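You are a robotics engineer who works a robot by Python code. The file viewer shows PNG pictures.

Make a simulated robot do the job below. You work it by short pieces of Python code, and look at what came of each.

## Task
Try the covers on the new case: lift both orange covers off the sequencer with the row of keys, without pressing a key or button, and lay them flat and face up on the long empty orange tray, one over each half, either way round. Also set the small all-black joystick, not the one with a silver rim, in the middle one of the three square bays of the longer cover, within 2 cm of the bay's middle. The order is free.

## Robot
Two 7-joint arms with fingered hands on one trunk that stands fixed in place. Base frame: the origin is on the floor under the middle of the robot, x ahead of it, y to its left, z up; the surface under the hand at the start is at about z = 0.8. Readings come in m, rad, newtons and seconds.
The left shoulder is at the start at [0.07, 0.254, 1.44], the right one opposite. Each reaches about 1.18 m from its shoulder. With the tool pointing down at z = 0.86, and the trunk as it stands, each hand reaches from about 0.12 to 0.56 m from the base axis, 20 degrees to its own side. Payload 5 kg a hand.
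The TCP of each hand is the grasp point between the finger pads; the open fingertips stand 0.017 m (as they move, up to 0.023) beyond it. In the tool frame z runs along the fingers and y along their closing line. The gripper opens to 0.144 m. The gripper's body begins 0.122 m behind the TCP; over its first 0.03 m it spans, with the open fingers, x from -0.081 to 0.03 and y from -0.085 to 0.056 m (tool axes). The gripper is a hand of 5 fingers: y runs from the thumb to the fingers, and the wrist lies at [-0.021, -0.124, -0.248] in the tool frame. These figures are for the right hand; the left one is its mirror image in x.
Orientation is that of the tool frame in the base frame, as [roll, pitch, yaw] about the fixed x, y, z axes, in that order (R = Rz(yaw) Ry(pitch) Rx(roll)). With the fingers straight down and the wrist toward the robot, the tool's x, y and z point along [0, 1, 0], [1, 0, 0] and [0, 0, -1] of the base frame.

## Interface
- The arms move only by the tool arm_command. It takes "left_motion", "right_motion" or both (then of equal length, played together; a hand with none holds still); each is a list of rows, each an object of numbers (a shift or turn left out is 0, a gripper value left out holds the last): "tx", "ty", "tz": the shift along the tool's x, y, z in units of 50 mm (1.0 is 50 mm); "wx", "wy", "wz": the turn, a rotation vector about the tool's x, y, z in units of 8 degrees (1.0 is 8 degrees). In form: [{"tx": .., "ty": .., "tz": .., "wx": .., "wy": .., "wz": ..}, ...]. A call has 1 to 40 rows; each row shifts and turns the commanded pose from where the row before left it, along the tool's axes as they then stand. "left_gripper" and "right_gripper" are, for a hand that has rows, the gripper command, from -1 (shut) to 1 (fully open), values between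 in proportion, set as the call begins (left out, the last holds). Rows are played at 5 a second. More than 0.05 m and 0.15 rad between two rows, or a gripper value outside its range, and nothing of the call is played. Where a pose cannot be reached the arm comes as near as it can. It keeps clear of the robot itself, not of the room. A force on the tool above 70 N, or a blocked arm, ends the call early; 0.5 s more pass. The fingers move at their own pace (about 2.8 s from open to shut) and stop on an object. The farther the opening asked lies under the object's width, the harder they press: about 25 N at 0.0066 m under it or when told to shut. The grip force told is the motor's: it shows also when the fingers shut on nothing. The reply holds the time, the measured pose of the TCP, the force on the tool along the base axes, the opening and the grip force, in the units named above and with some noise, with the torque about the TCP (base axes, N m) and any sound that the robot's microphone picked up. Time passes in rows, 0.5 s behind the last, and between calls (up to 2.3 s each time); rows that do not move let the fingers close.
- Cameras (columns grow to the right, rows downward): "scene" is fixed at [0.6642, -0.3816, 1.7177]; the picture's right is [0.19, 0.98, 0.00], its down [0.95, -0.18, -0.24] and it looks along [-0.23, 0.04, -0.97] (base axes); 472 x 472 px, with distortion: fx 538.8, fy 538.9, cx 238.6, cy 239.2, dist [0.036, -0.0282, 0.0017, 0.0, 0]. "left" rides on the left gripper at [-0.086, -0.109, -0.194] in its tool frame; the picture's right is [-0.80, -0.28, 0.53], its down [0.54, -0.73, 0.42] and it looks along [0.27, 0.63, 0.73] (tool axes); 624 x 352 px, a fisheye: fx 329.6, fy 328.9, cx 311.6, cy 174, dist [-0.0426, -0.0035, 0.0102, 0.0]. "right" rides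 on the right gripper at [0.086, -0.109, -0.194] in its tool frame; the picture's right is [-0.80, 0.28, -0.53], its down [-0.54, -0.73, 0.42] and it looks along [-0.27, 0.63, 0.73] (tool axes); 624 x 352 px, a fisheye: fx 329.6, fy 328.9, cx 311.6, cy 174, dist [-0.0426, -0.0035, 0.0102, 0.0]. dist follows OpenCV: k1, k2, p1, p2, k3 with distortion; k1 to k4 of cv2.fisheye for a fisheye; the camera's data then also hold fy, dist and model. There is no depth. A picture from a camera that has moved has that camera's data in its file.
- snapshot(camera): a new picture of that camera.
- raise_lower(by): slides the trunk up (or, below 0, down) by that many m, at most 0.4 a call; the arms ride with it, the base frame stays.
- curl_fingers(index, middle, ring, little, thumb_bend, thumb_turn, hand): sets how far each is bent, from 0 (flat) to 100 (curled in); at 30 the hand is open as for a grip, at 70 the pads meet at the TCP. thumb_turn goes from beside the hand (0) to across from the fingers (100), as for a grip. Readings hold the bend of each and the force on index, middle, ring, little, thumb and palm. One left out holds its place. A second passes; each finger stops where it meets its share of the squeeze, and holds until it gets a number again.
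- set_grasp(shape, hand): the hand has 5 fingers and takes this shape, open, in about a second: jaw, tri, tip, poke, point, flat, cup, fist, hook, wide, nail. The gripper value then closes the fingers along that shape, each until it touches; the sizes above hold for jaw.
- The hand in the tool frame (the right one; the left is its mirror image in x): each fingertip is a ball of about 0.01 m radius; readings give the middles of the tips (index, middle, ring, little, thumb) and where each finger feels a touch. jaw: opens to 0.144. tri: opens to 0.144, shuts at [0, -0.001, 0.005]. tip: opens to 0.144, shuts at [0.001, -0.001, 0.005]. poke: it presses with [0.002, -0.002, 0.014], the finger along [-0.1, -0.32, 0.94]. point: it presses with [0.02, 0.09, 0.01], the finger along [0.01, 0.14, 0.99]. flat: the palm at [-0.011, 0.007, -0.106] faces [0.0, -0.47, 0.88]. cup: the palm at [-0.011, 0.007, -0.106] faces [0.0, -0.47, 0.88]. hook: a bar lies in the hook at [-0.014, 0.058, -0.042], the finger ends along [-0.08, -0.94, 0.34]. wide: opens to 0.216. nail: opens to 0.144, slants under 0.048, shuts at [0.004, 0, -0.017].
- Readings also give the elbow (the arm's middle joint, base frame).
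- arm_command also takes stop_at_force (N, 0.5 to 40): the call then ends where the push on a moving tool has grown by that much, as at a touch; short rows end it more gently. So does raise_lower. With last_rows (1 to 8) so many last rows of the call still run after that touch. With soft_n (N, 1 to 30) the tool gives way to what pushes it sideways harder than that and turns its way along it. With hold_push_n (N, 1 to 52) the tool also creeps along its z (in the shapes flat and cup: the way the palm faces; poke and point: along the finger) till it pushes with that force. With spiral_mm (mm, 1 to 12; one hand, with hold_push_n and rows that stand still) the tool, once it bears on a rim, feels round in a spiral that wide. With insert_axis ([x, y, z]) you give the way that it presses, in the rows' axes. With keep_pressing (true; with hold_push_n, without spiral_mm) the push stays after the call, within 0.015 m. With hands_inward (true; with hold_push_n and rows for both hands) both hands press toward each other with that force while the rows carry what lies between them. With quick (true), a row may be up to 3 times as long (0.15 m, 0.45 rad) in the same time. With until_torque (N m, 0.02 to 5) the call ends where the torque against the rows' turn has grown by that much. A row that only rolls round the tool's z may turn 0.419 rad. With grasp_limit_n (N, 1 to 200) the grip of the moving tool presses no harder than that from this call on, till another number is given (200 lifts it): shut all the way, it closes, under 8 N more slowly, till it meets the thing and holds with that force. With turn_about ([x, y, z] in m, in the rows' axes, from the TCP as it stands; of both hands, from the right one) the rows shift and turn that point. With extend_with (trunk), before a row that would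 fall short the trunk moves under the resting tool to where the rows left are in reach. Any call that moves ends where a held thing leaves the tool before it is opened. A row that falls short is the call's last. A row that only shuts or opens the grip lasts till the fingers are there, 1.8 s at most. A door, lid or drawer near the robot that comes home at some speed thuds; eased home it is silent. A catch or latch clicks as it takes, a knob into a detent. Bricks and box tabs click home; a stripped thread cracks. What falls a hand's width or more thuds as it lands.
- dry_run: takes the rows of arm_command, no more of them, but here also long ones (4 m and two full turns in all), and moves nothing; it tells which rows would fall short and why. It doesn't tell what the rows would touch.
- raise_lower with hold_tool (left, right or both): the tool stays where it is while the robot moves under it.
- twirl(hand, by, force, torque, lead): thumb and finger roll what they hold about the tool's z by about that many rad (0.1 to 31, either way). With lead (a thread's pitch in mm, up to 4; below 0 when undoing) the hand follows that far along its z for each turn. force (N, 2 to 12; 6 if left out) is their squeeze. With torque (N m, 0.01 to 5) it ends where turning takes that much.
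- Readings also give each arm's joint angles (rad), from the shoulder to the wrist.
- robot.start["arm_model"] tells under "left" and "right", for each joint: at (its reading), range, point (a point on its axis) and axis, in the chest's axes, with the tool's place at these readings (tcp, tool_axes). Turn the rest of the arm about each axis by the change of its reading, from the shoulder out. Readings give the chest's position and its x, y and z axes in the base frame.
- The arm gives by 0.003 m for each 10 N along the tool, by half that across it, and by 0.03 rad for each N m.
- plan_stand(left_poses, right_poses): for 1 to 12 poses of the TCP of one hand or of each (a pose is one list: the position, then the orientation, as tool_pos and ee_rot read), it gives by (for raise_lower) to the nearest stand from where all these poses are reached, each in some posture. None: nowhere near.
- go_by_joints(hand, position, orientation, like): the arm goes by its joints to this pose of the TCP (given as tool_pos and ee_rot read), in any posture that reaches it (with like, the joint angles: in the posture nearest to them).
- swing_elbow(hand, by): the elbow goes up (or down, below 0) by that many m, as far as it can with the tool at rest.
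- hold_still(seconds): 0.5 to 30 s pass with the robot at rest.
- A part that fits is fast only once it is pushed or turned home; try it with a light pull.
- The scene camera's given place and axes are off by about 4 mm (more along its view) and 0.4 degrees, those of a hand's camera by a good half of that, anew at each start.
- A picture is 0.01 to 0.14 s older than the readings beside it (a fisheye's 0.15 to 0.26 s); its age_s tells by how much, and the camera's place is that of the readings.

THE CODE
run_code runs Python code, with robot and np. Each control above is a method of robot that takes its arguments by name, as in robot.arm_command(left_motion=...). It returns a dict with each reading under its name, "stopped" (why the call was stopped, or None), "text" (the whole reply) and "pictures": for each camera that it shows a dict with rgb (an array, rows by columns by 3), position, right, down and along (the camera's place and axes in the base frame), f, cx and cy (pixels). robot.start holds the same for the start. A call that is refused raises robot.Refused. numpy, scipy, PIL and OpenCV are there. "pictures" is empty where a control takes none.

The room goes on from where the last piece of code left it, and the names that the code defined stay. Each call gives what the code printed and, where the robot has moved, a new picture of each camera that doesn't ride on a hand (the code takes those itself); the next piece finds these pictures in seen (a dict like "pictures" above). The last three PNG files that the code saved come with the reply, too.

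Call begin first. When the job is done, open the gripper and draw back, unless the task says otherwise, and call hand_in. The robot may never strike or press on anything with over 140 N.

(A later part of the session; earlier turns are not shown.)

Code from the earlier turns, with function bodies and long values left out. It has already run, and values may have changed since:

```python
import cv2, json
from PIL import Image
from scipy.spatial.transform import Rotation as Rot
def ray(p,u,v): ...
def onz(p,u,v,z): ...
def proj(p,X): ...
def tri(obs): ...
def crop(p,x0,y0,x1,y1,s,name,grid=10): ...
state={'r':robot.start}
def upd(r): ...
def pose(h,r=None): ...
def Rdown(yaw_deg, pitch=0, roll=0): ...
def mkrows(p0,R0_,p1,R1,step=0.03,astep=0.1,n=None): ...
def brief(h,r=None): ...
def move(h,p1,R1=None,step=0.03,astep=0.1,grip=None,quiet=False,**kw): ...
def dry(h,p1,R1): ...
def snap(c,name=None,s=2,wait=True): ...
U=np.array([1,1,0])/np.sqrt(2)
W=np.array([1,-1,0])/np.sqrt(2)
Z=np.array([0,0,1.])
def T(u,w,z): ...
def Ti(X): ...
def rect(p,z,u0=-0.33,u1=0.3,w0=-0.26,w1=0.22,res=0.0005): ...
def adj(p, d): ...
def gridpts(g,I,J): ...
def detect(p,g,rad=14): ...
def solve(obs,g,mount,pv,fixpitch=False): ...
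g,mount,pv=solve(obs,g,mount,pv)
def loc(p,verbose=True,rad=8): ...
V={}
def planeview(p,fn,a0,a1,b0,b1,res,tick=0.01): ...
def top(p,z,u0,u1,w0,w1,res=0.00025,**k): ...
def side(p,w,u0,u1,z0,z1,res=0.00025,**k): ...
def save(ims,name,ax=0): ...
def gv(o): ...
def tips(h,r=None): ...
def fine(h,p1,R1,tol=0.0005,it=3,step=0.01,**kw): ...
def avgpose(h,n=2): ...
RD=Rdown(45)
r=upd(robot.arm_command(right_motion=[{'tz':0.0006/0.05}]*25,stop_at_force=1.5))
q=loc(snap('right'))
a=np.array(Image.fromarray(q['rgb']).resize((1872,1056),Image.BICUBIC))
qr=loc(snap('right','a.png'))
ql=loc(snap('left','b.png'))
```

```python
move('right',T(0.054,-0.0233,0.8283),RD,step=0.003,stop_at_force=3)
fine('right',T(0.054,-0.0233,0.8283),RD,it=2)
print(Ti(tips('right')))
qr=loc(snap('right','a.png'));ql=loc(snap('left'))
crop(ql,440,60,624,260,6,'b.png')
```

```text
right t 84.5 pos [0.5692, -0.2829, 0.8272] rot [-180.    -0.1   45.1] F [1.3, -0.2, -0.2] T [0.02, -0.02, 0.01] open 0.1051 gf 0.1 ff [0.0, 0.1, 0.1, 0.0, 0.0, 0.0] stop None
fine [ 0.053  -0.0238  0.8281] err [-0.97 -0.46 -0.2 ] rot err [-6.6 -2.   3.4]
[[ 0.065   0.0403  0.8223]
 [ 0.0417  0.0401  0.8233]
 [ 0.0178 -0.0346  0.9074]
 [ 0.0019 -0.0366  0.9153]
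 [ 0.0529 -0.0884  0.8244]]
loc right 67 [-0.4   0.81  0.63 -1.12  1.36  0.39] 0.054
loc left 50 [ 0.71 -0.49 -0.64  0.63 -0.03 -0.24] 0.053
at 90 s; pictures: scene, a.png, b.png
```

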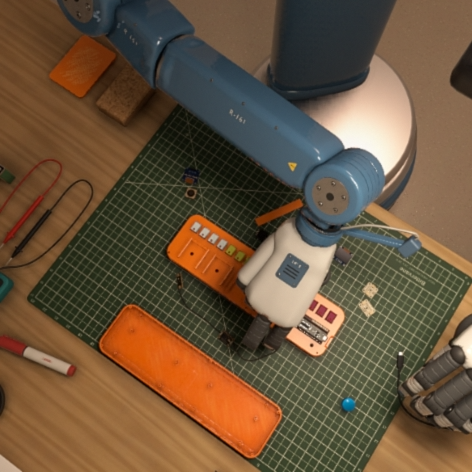

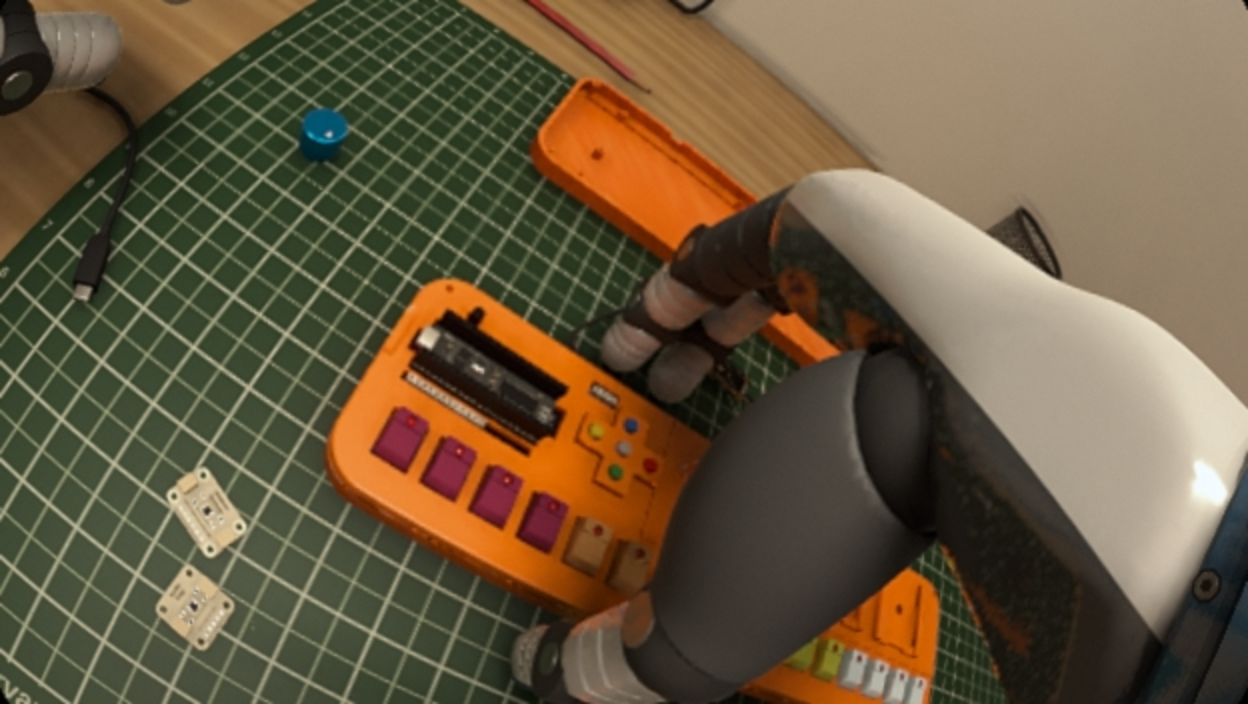

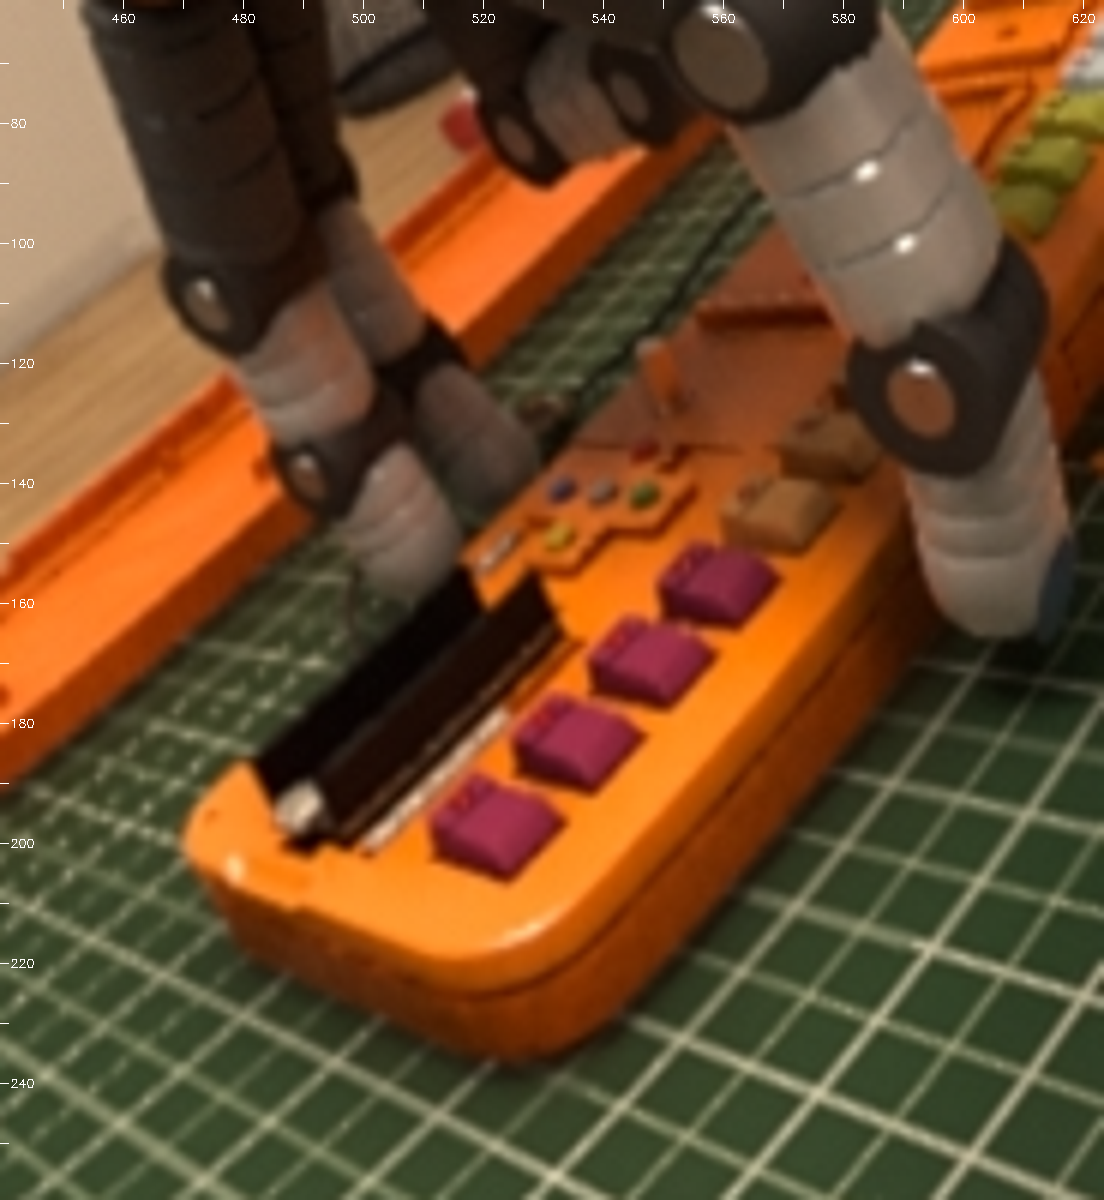

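```python
def touches(h):
    r=state['r'];p,R=pose(h)
    t=r.get(h+'_touch')
    print('touch',t)
    if t:
        for k,x in enumerate(t):
            if x is not None and not isinstance(x,str): print(k,Ti(p+R@np.array(x)))
def rel(h,d,n=1,extra=0,**kw):
    # d in table axes (u,w,z)
    p,R=pose(h);t=R.T@(d[0]*U+d[1]*W+d[2]*Z)/n/0.05
    rows=[dict(tx=float(t[0]),ty=float(t[1]),tz=float(t[2]))]*n+[{}]*extra
    r=upd(robot.arm_command(**{h+'_motion':rows},**kw));return r
def st(h):
    r=state['r'];p,R=pose(h)
    F=np.array(r.get(h+'_mean force',r[h+'_force']))
    print(h,'t',r['clock'],'uwz',Ti(p),'rot',np.round(Rot.from_matrix(RD.T@R).as_rotvec()*1000,0),'Fuwz',np.round([F@U,F@W,F[2]],2),'T',r[h+'_ft_torque'],'open',r[h+'_opening'],'gf',r[h+'_gripper_force'],'ff',r[h+'_finger forces'],r['stopped'] or '')
    for l in r['text'].split('\n'):
        if 'sound' in l.lower() or 'heard' in l.lower() or 'microph' in l.lower(): print('   ',l)
rel('right',(0,0.0003,-0.0006),1,2);st('right')
upd(robot.hold_still(seconds=2));st('right')
r=upd(robot.arm_command(right_motion=[{}]*10,right_gripper=gv(0.07),grasp_limit_n=6));st('right')
upd(robot.hold_still(seconds=1.5));st('right');touches('right');print(Ti(tips('right')))
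qr0=loc(snap('right','a.png'));ql0=loc(snap('left'))
crop(ql0,440,60,624,260,6,'b.png')
```

```text
right t 90.5 uwz [ 0.0539 -0.0218  0.8269] rot [-7. -2.  3.] Fuwz [ 0.08  0.26 -0.21] T [-0.03, 0.02, 0.01] open 0.1051 gf 0.1 ff [0.0, 0.1, 0.1, 0.0, 0.0, 0.1] 
right t 92.5 uwz [ 0.0537 -0.0218  0.8269] rot [-7. -2.  3.] Fuwz [0.24 0.01 0.13] T [0.02, 0.01, 0.0] open 0.1051 gf 0.1 ff [0.1, 0.1, 0.0, 0.0, 0.0, 0.0] 
right t 95.3 uwz [ 0.0537 -0.0219  0.827 ] rot [-7. -2.  3.] Fuwz [ 0.06 -0.    0.21] T [0.02, 0.01, -0.01] open 0.0858 gf 6.1 ff [3.0, 2.8, 0.0, 0.1, 5.8, 0.0] 
right t 96.8 uwz [ 0.0537 -0.0218  0.827 ] rot [-7. -2.  3.] Fuwz [0.07 0.08 0.11] T [-0.01, -0.02, 0.0] open 0.0858 gf 6.2 ff [3.0, 2.8, 0.0, 0.1, 5.8, 0.0] 
touch [[0.0129, 0.0452, 0.0045], [-0.0129, 0.0447, 0.0042], None, None, [-0.0006, -0.0446, 0.0036]]
0 [0.0664 0.0234 0.8228]
1 [0.0406 0.0228 0.8231]
4 [ 0.0532 -0.0664  0.8231]
[[ 0.0665  0.0302  0.8209]
 [ 0.0425  0.0312  0.8213]
 [ 0.0187 -0.0284  0.9195]
 [ 0.0021 -0.031   0.9272]
 [ 0.0537 -0.0759  0.823 ]]
loc right 67 [-0.83  0.88 -1.29 -0.46  1.57 -0.05] 0.062
loc left 49 [ 0.7  -0.51 -0.64  0.6  -0.01 -0.32] 0.052
at 98 s; pictures: scene, a.png, b.png
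```

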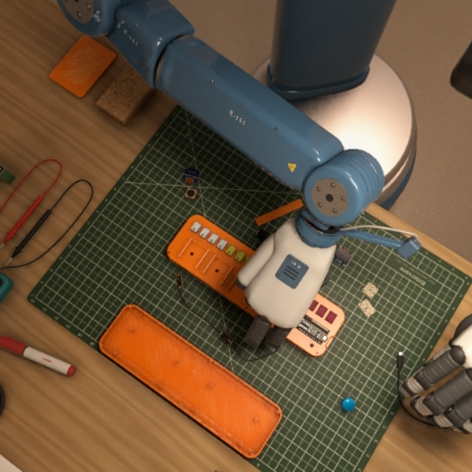

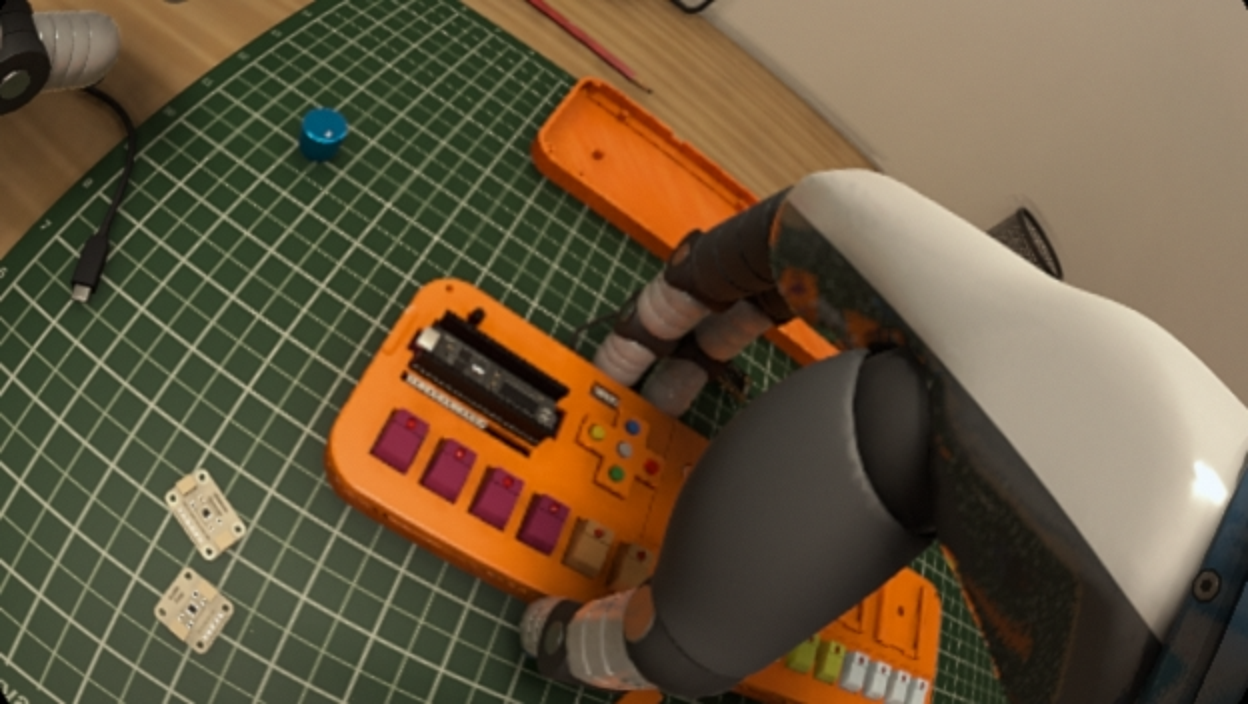

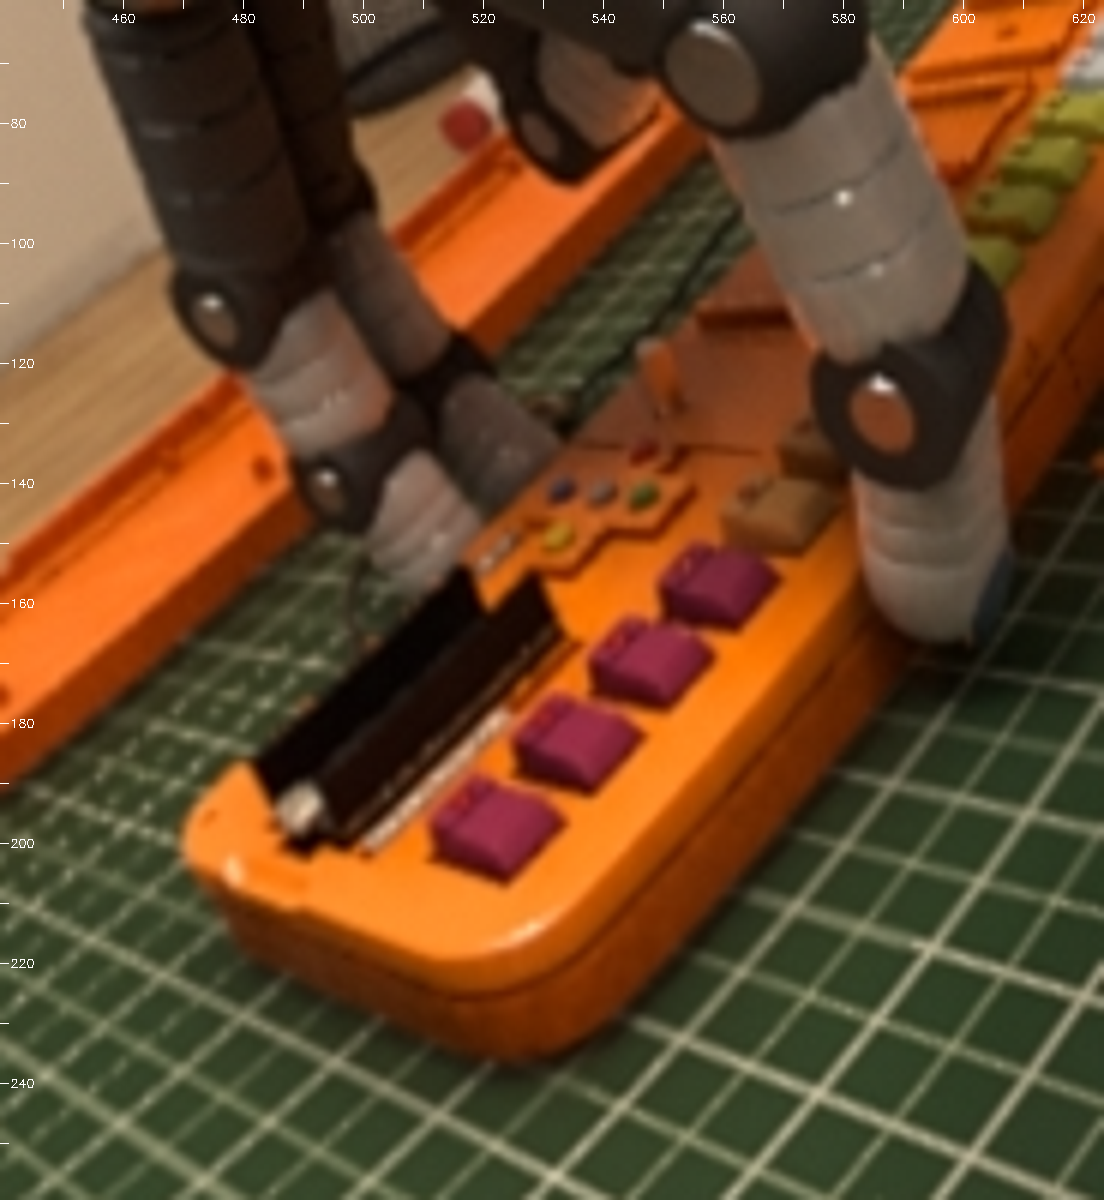

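```python
rel('right',(0,0,0.004),8,2,stop_at_force=4);st('right')
upd(robot.hold_still(seconds=1.5));st('right');touches('right')
qr=loc(snap('right','a.png'));ql=loc(snap('left'))
crop(ql,440,60,624,260,6,'b.png')
```

```text
right t 100.0 uwz [ 0.0525 -0.0231  0.832 ] rot [-7. -2.  3.] Fuwz [-0.37 -0.07 -0.26] T [0.01, -0.04, 0.01] open 0.0858 gf 5.9 ff [3.1, 2.7, 0.0, 0.1, 5.8, 0.0] 
right t 101.5 uwz [ 0.0525 -0.0231  0.832 ] rot [-7. -2.  3.] Fuwz [-0.13 -0.05 -0.22] T [-0.03, 0.02, 0.01] open 0.0858 gf 6.2 ff [3.1, 2.7, 0.0, 0.0, 5.7, 0.0] 
touch [[0.0139, 0.0449, 0.0058], [-0.0121, 0.0456, 0.0048], None, None, [0.0003, -0.0449, 0.0041]]
0 [0.0663 0.0219 0.8265]
1 [0.0403 0.0225 0.8275]
4 [ 0.053  -0.068   0.8276]
loc right 69 [-0.07  0.79 -1.82 -0.73  0.82  0.7 ] 0.055
loc left 49 [ 0.74 -0.53 -0.7   0.61  0.02 -0.32] 0.054
at 103 s; pictures: scene, a.png, b.png
```

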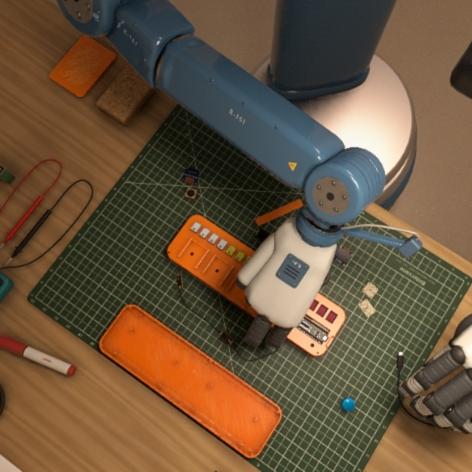

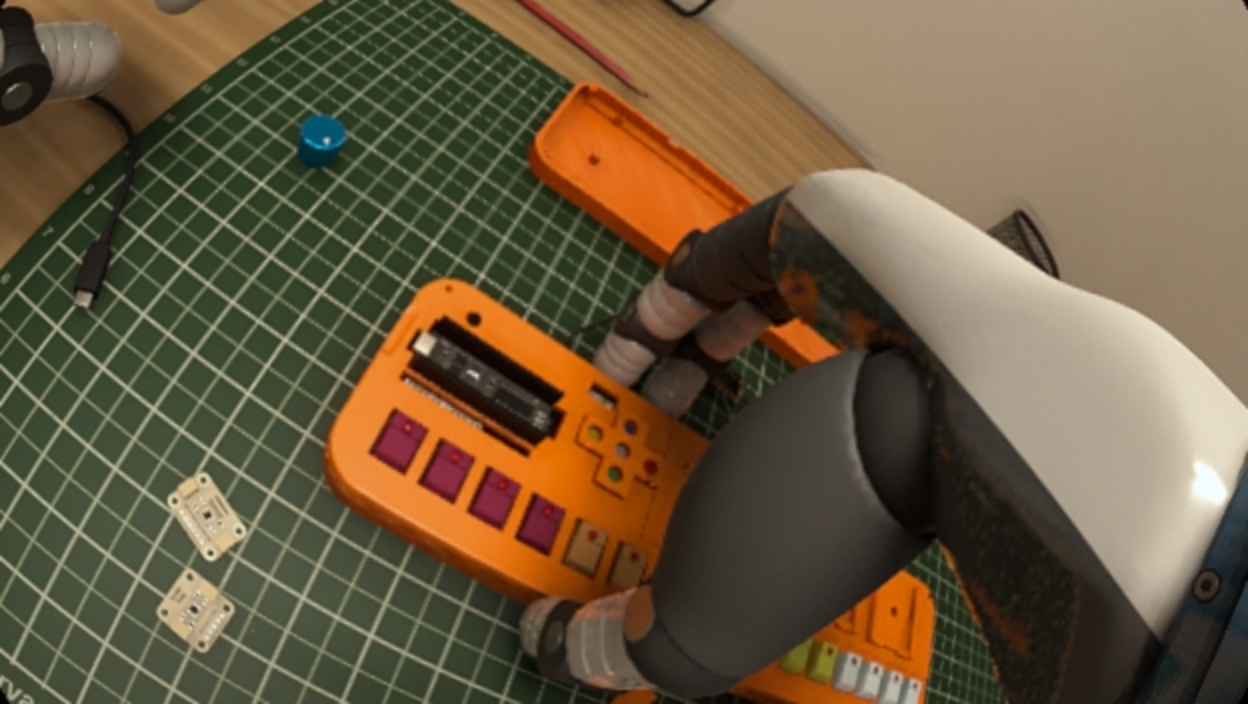

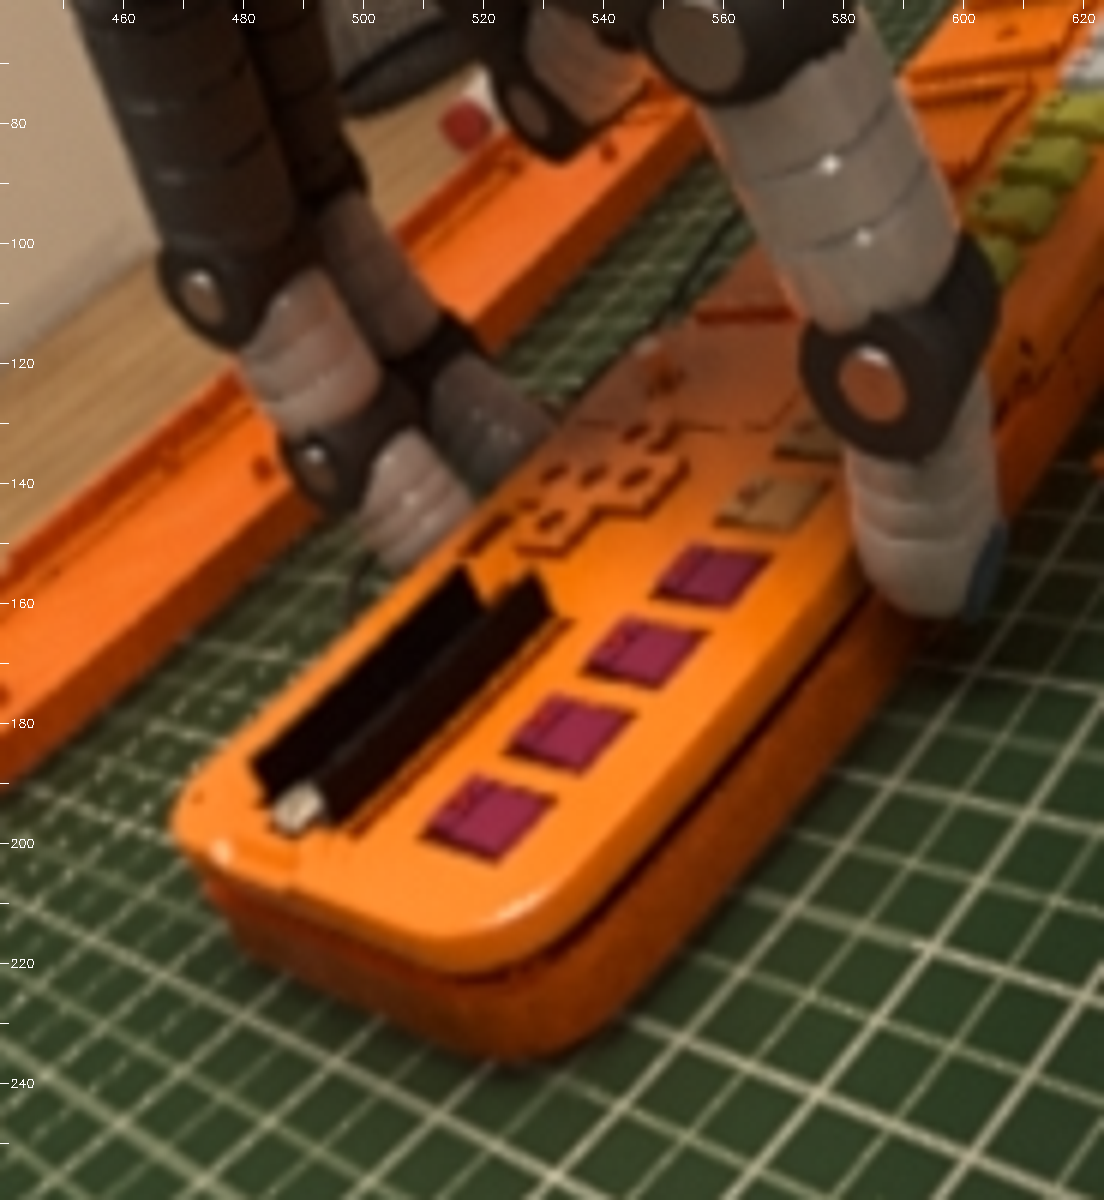

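```python
rel('right',(0.0006,0.0006,0.012),12,1,stop_at_force=3);st('right')
if not state['r']['stopped']:
    rel('right',(0,0,0.026),17,1,stop_at_force=3);st('right')
upd(robot.hold_still(seconds=1.5));st('right');touches('right')
qr=loc(snap('right','a.png'));ql=loc(snap('left'))
crop(ql,440,60,624,260,6,'b.png')
```

```text
right t 105.5 uwz [ 0.0528 -0.0218  0.8429] rot [-7. -2.  3.] Fuwz [-0.35  0.35 -0.5 ] T [0.0, 0.0, -0.03] open 0.0662 gf 6.2 ff [0.0, 0.0, 0.0, 0.0, 0.0, 0.0] stopped in row 13 (right hand): the held thing left the tool; the commanded pose is now the measured one
right t 107.0 uwz [ 0.0528 -0.0218  0.8428] rot [-7. -2.  3.] Fuwz [0.13 0.12 0.07] T [-0.01, -0.02, 0.01] open 0.0694 gf 0.0 ff [0.0, 0.0, 0.0, 0.0, 0.0, 0.1] 
touch None
loc right 75 [ 0.24 -0.11 -0.91  0.3   1.42  1.04] 0.051
loc left 52 [ 0.64 -0.45 -0.69  0.62  0.03 -0.31] 0.052
at 108 s; pictures: scene, a.png, b.png
```

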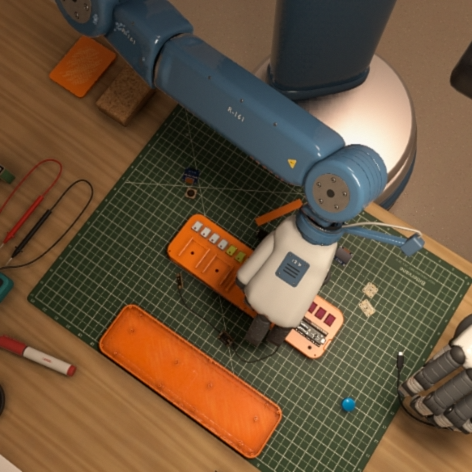

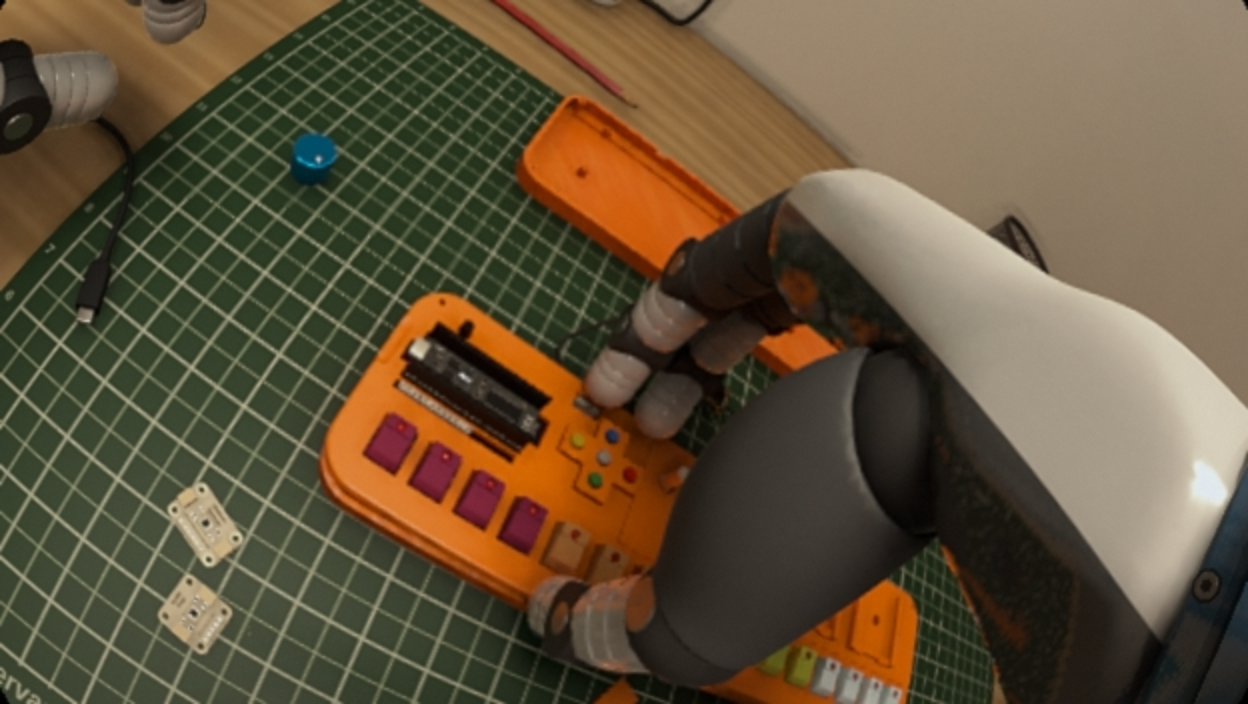

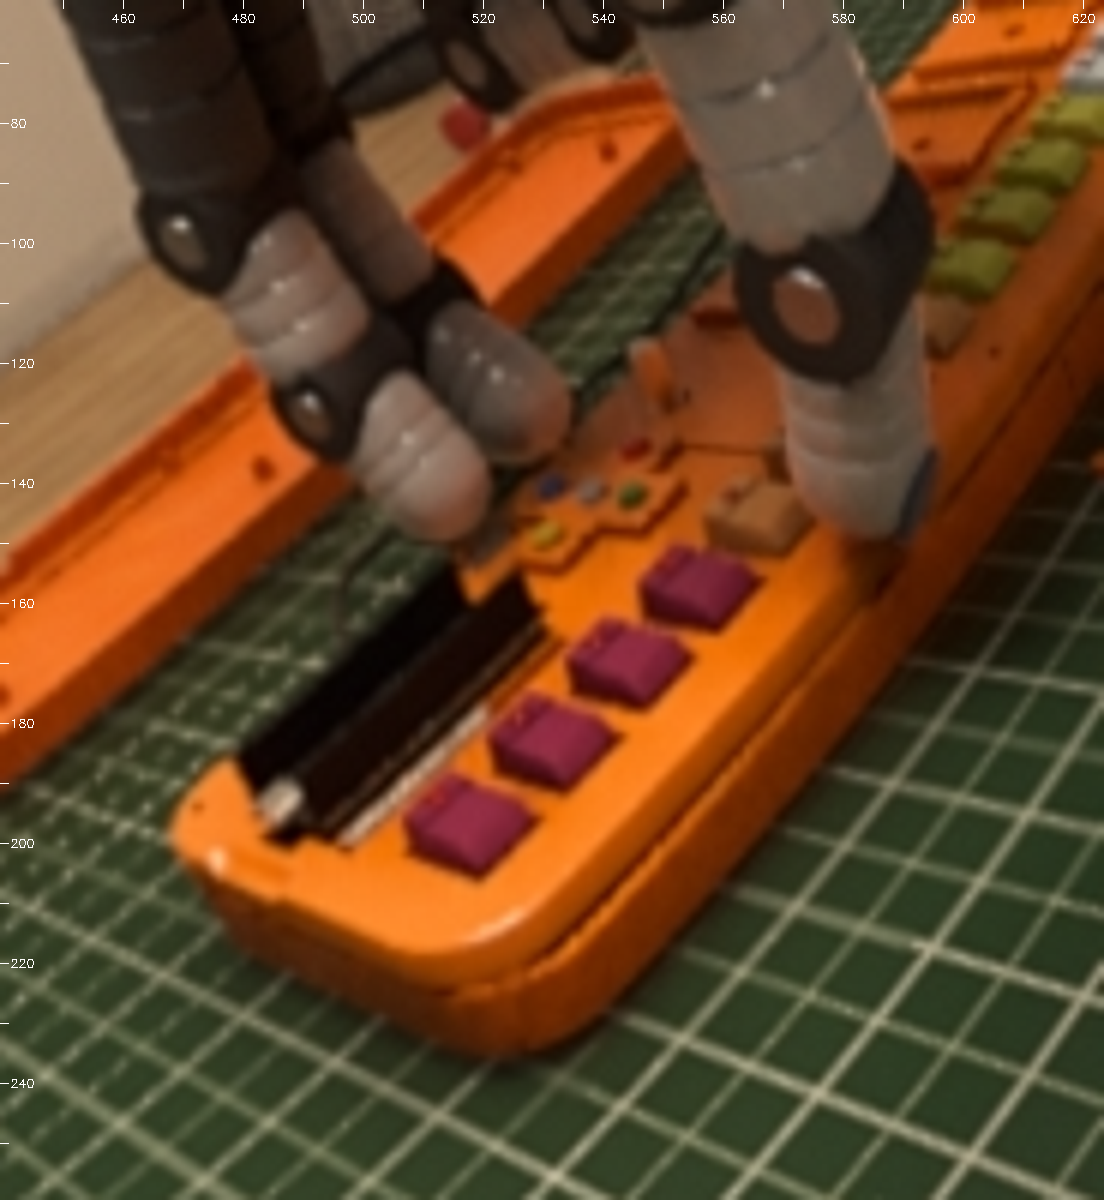

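```python
rel('right',(0,0,0.03),10,0);st('right')
upd(robot.arm_command(right_motion=[{}]*4,right_gripper=gv(0.108)))
move('right',T(-0.04,0.0,0.90),RD,step=0.015)
qr=loc(snap('right','a.png'));ql=loc(snap('left'))
qs=adj(snap('scene'),mount['scene'])
save([top(q,0.8255,-0.18,0.17,-0.085,0.04) for q in [V['R7'],qr]],'b.png')
crop(ql,440,60,624,260,6,'c.png')
```

```text
right t 110.4 uwz [ 0.0519 -0.0211  0.872 ] rot [-7. -2.  3.] Fuwz [ 0.14 -0.42 -1.2 ] T [0.01, 0.03, -0.01] open 0.0694 gf 0.1 ff [0.1, 0.1, 0.1, 0.1, 0.0, 0.0] 
right t 113.9 pos [0.5205, -0.3654, 0.9013] rot [179.9  -0.1  44.9] F [-0.5, -0.6, -0.6] T [-0.01, 0.04, 0.0] open 0.1093 gf 0.0 ff [0.1, 0.1, 0.0, 0.0, 0.1, 0.1] stop None
loc right 80 [ 0.91  1.4  -0.81 -1.82  1.18 -0.19] 0.064
loc left 52 [ 0.69 -0.45 -0.7   0.61  0.12 -0.4 ] 0.057
at 115 s; pictures: scene, a.png, b.png, c.png
```

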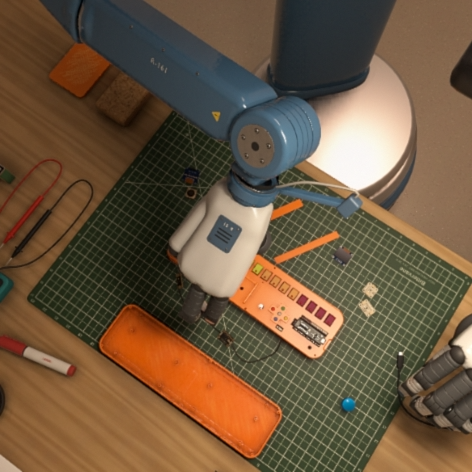

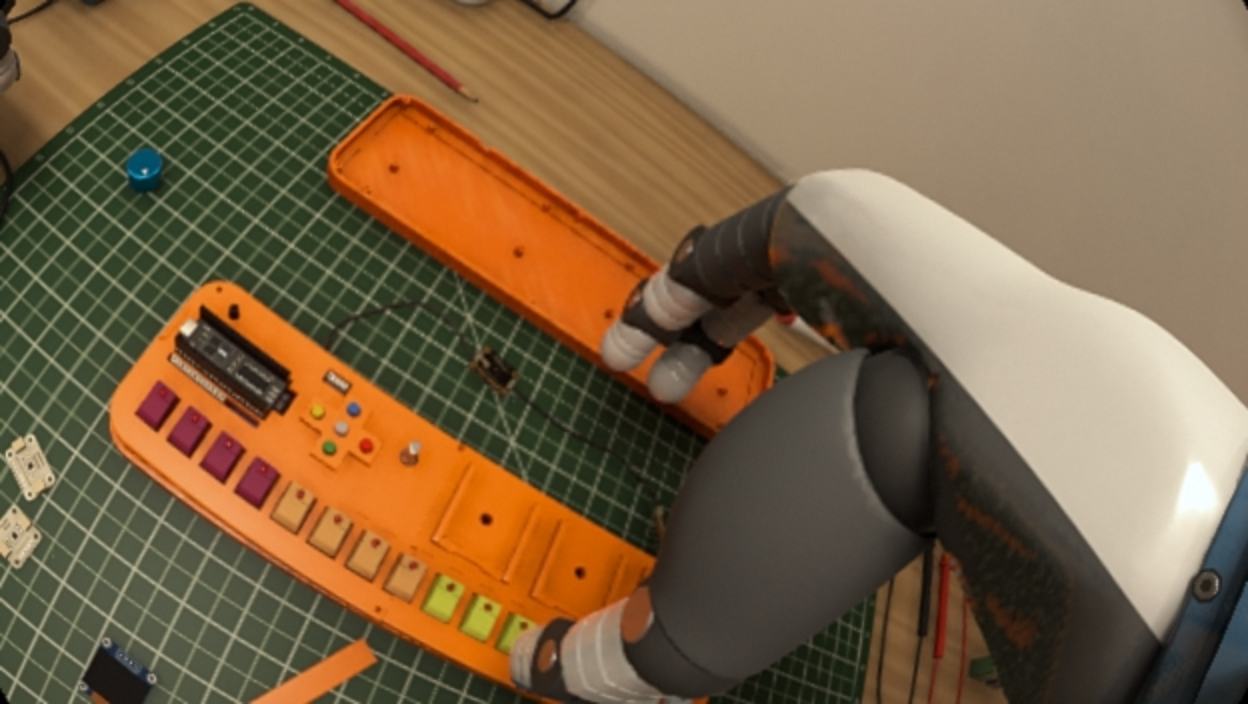

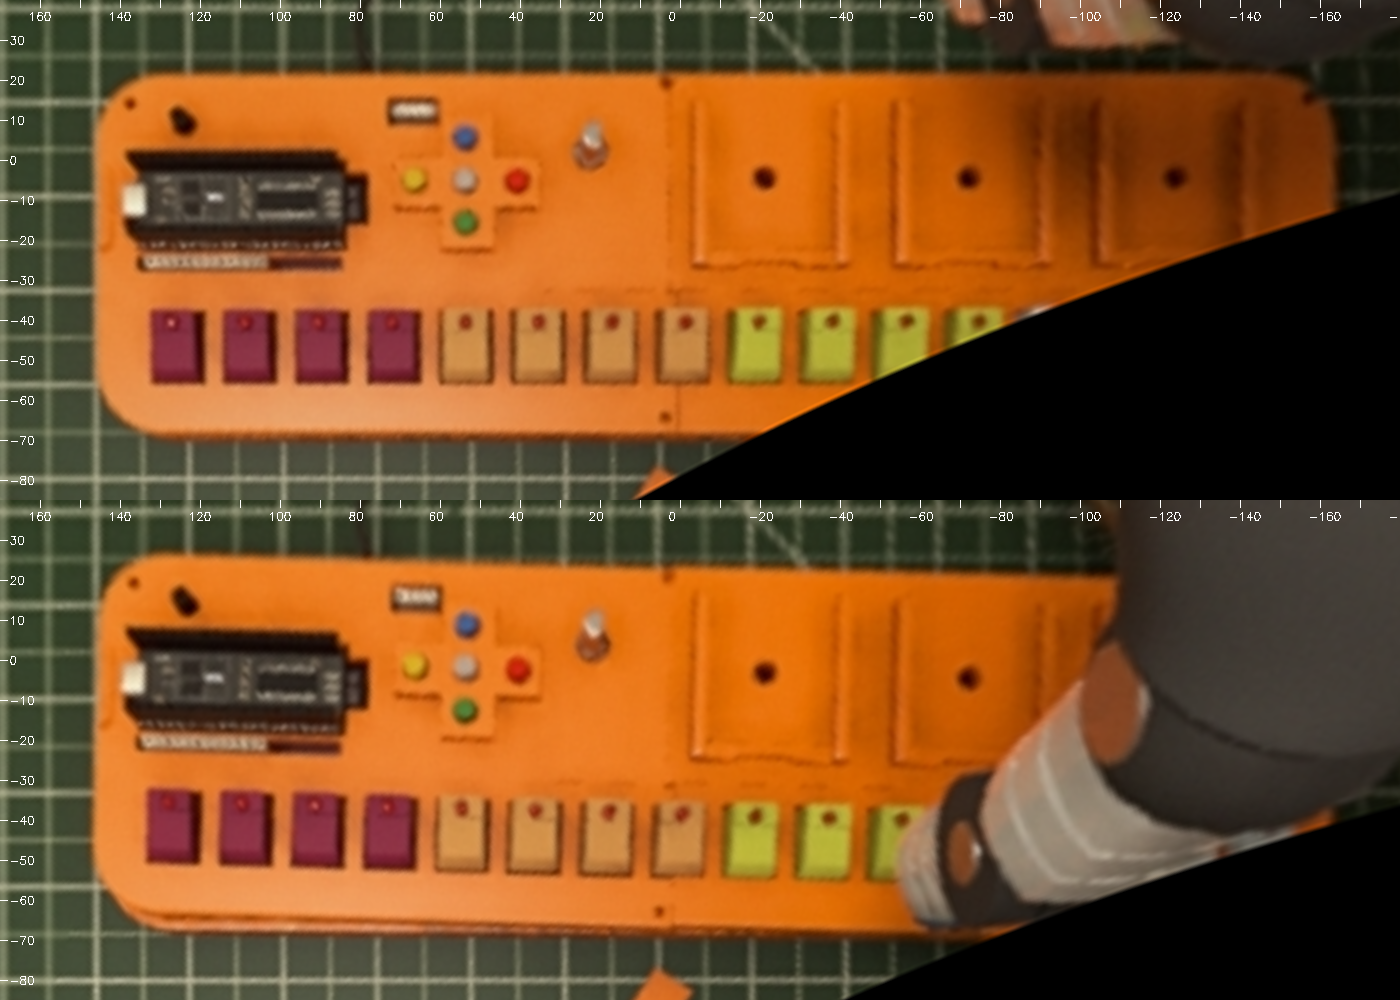

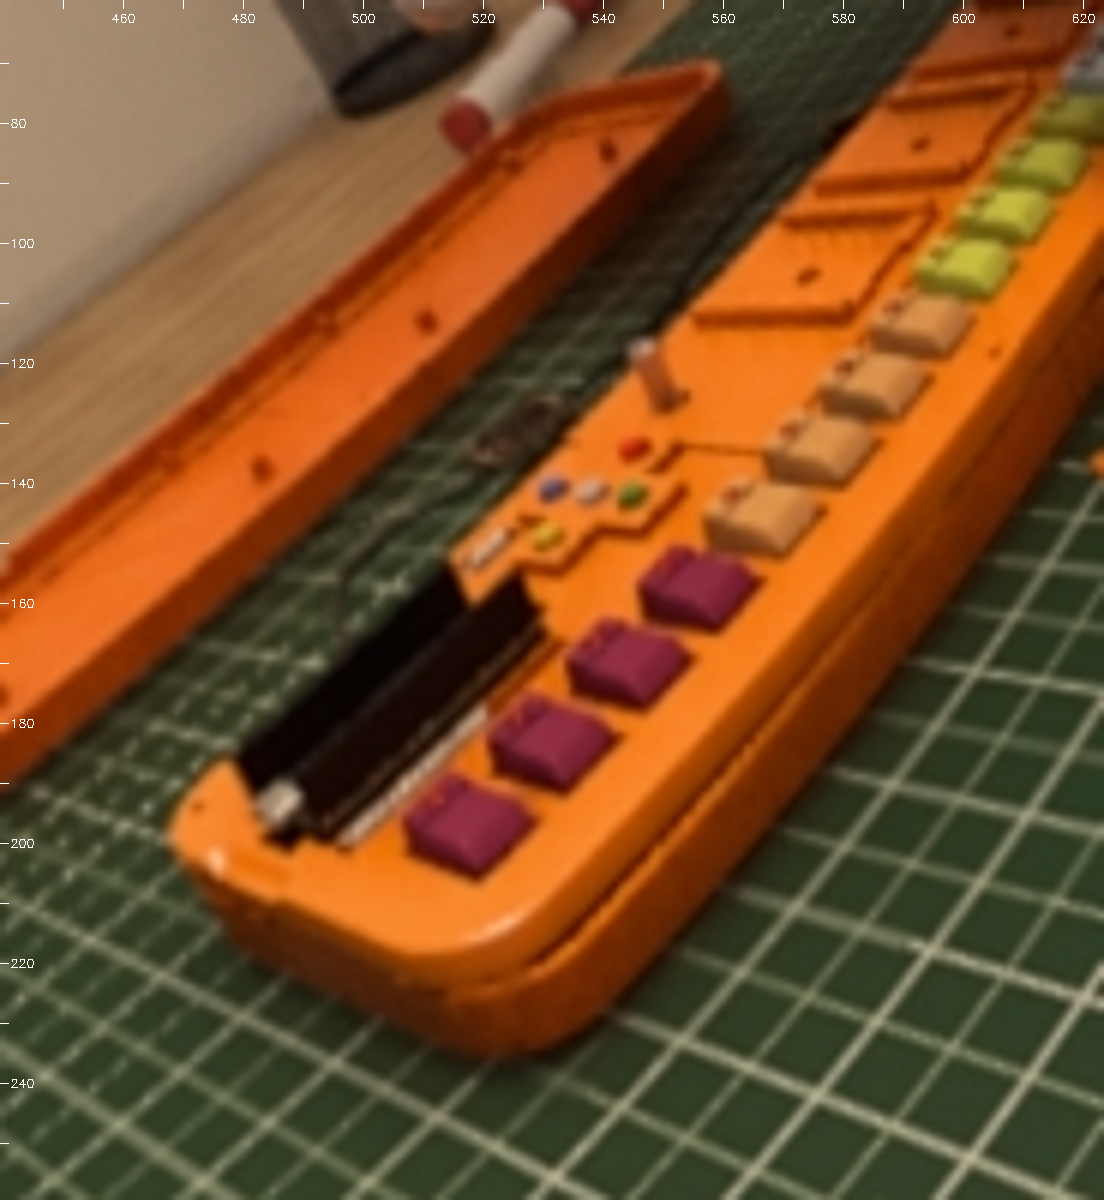

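```python
QA=qr;QL=ql
move('right',T(-0.09,0.04,0.90),Rdown(75,5),step=0.02)
QB=loc(snap('right','a.png'))
save([top(q,0.8255,-0.18,0.17,-0.085,0.04) for q in [QA,QB]],'b.png')
save([side(QL,-0.066,-0.04,0.16,0.795,0.84,0.00014,tick=0.005),side(ql0,-0.0685,-0.04,0.16,0.795,0.84,0.00014,tick=0.005)],'c.png')
```

```text
right t 117.1 pos [0.5138, -0.4291, 0.8984] rot [175.4   0.1  75.5] F [0.0, -0.5, -0.4] T [0.0, -0.02, 0.0] open 0.1093 gf 0.2 ff [0.1, 0.0, 0.0, 0.0, 0.1, 0.0] stop None
loc right 91 [ 0.95 -0.22 -0.3  -0.37  2.15 -0.22] 0.07
at 118 s; pictures: scene, a.png, b.png, c.png
```

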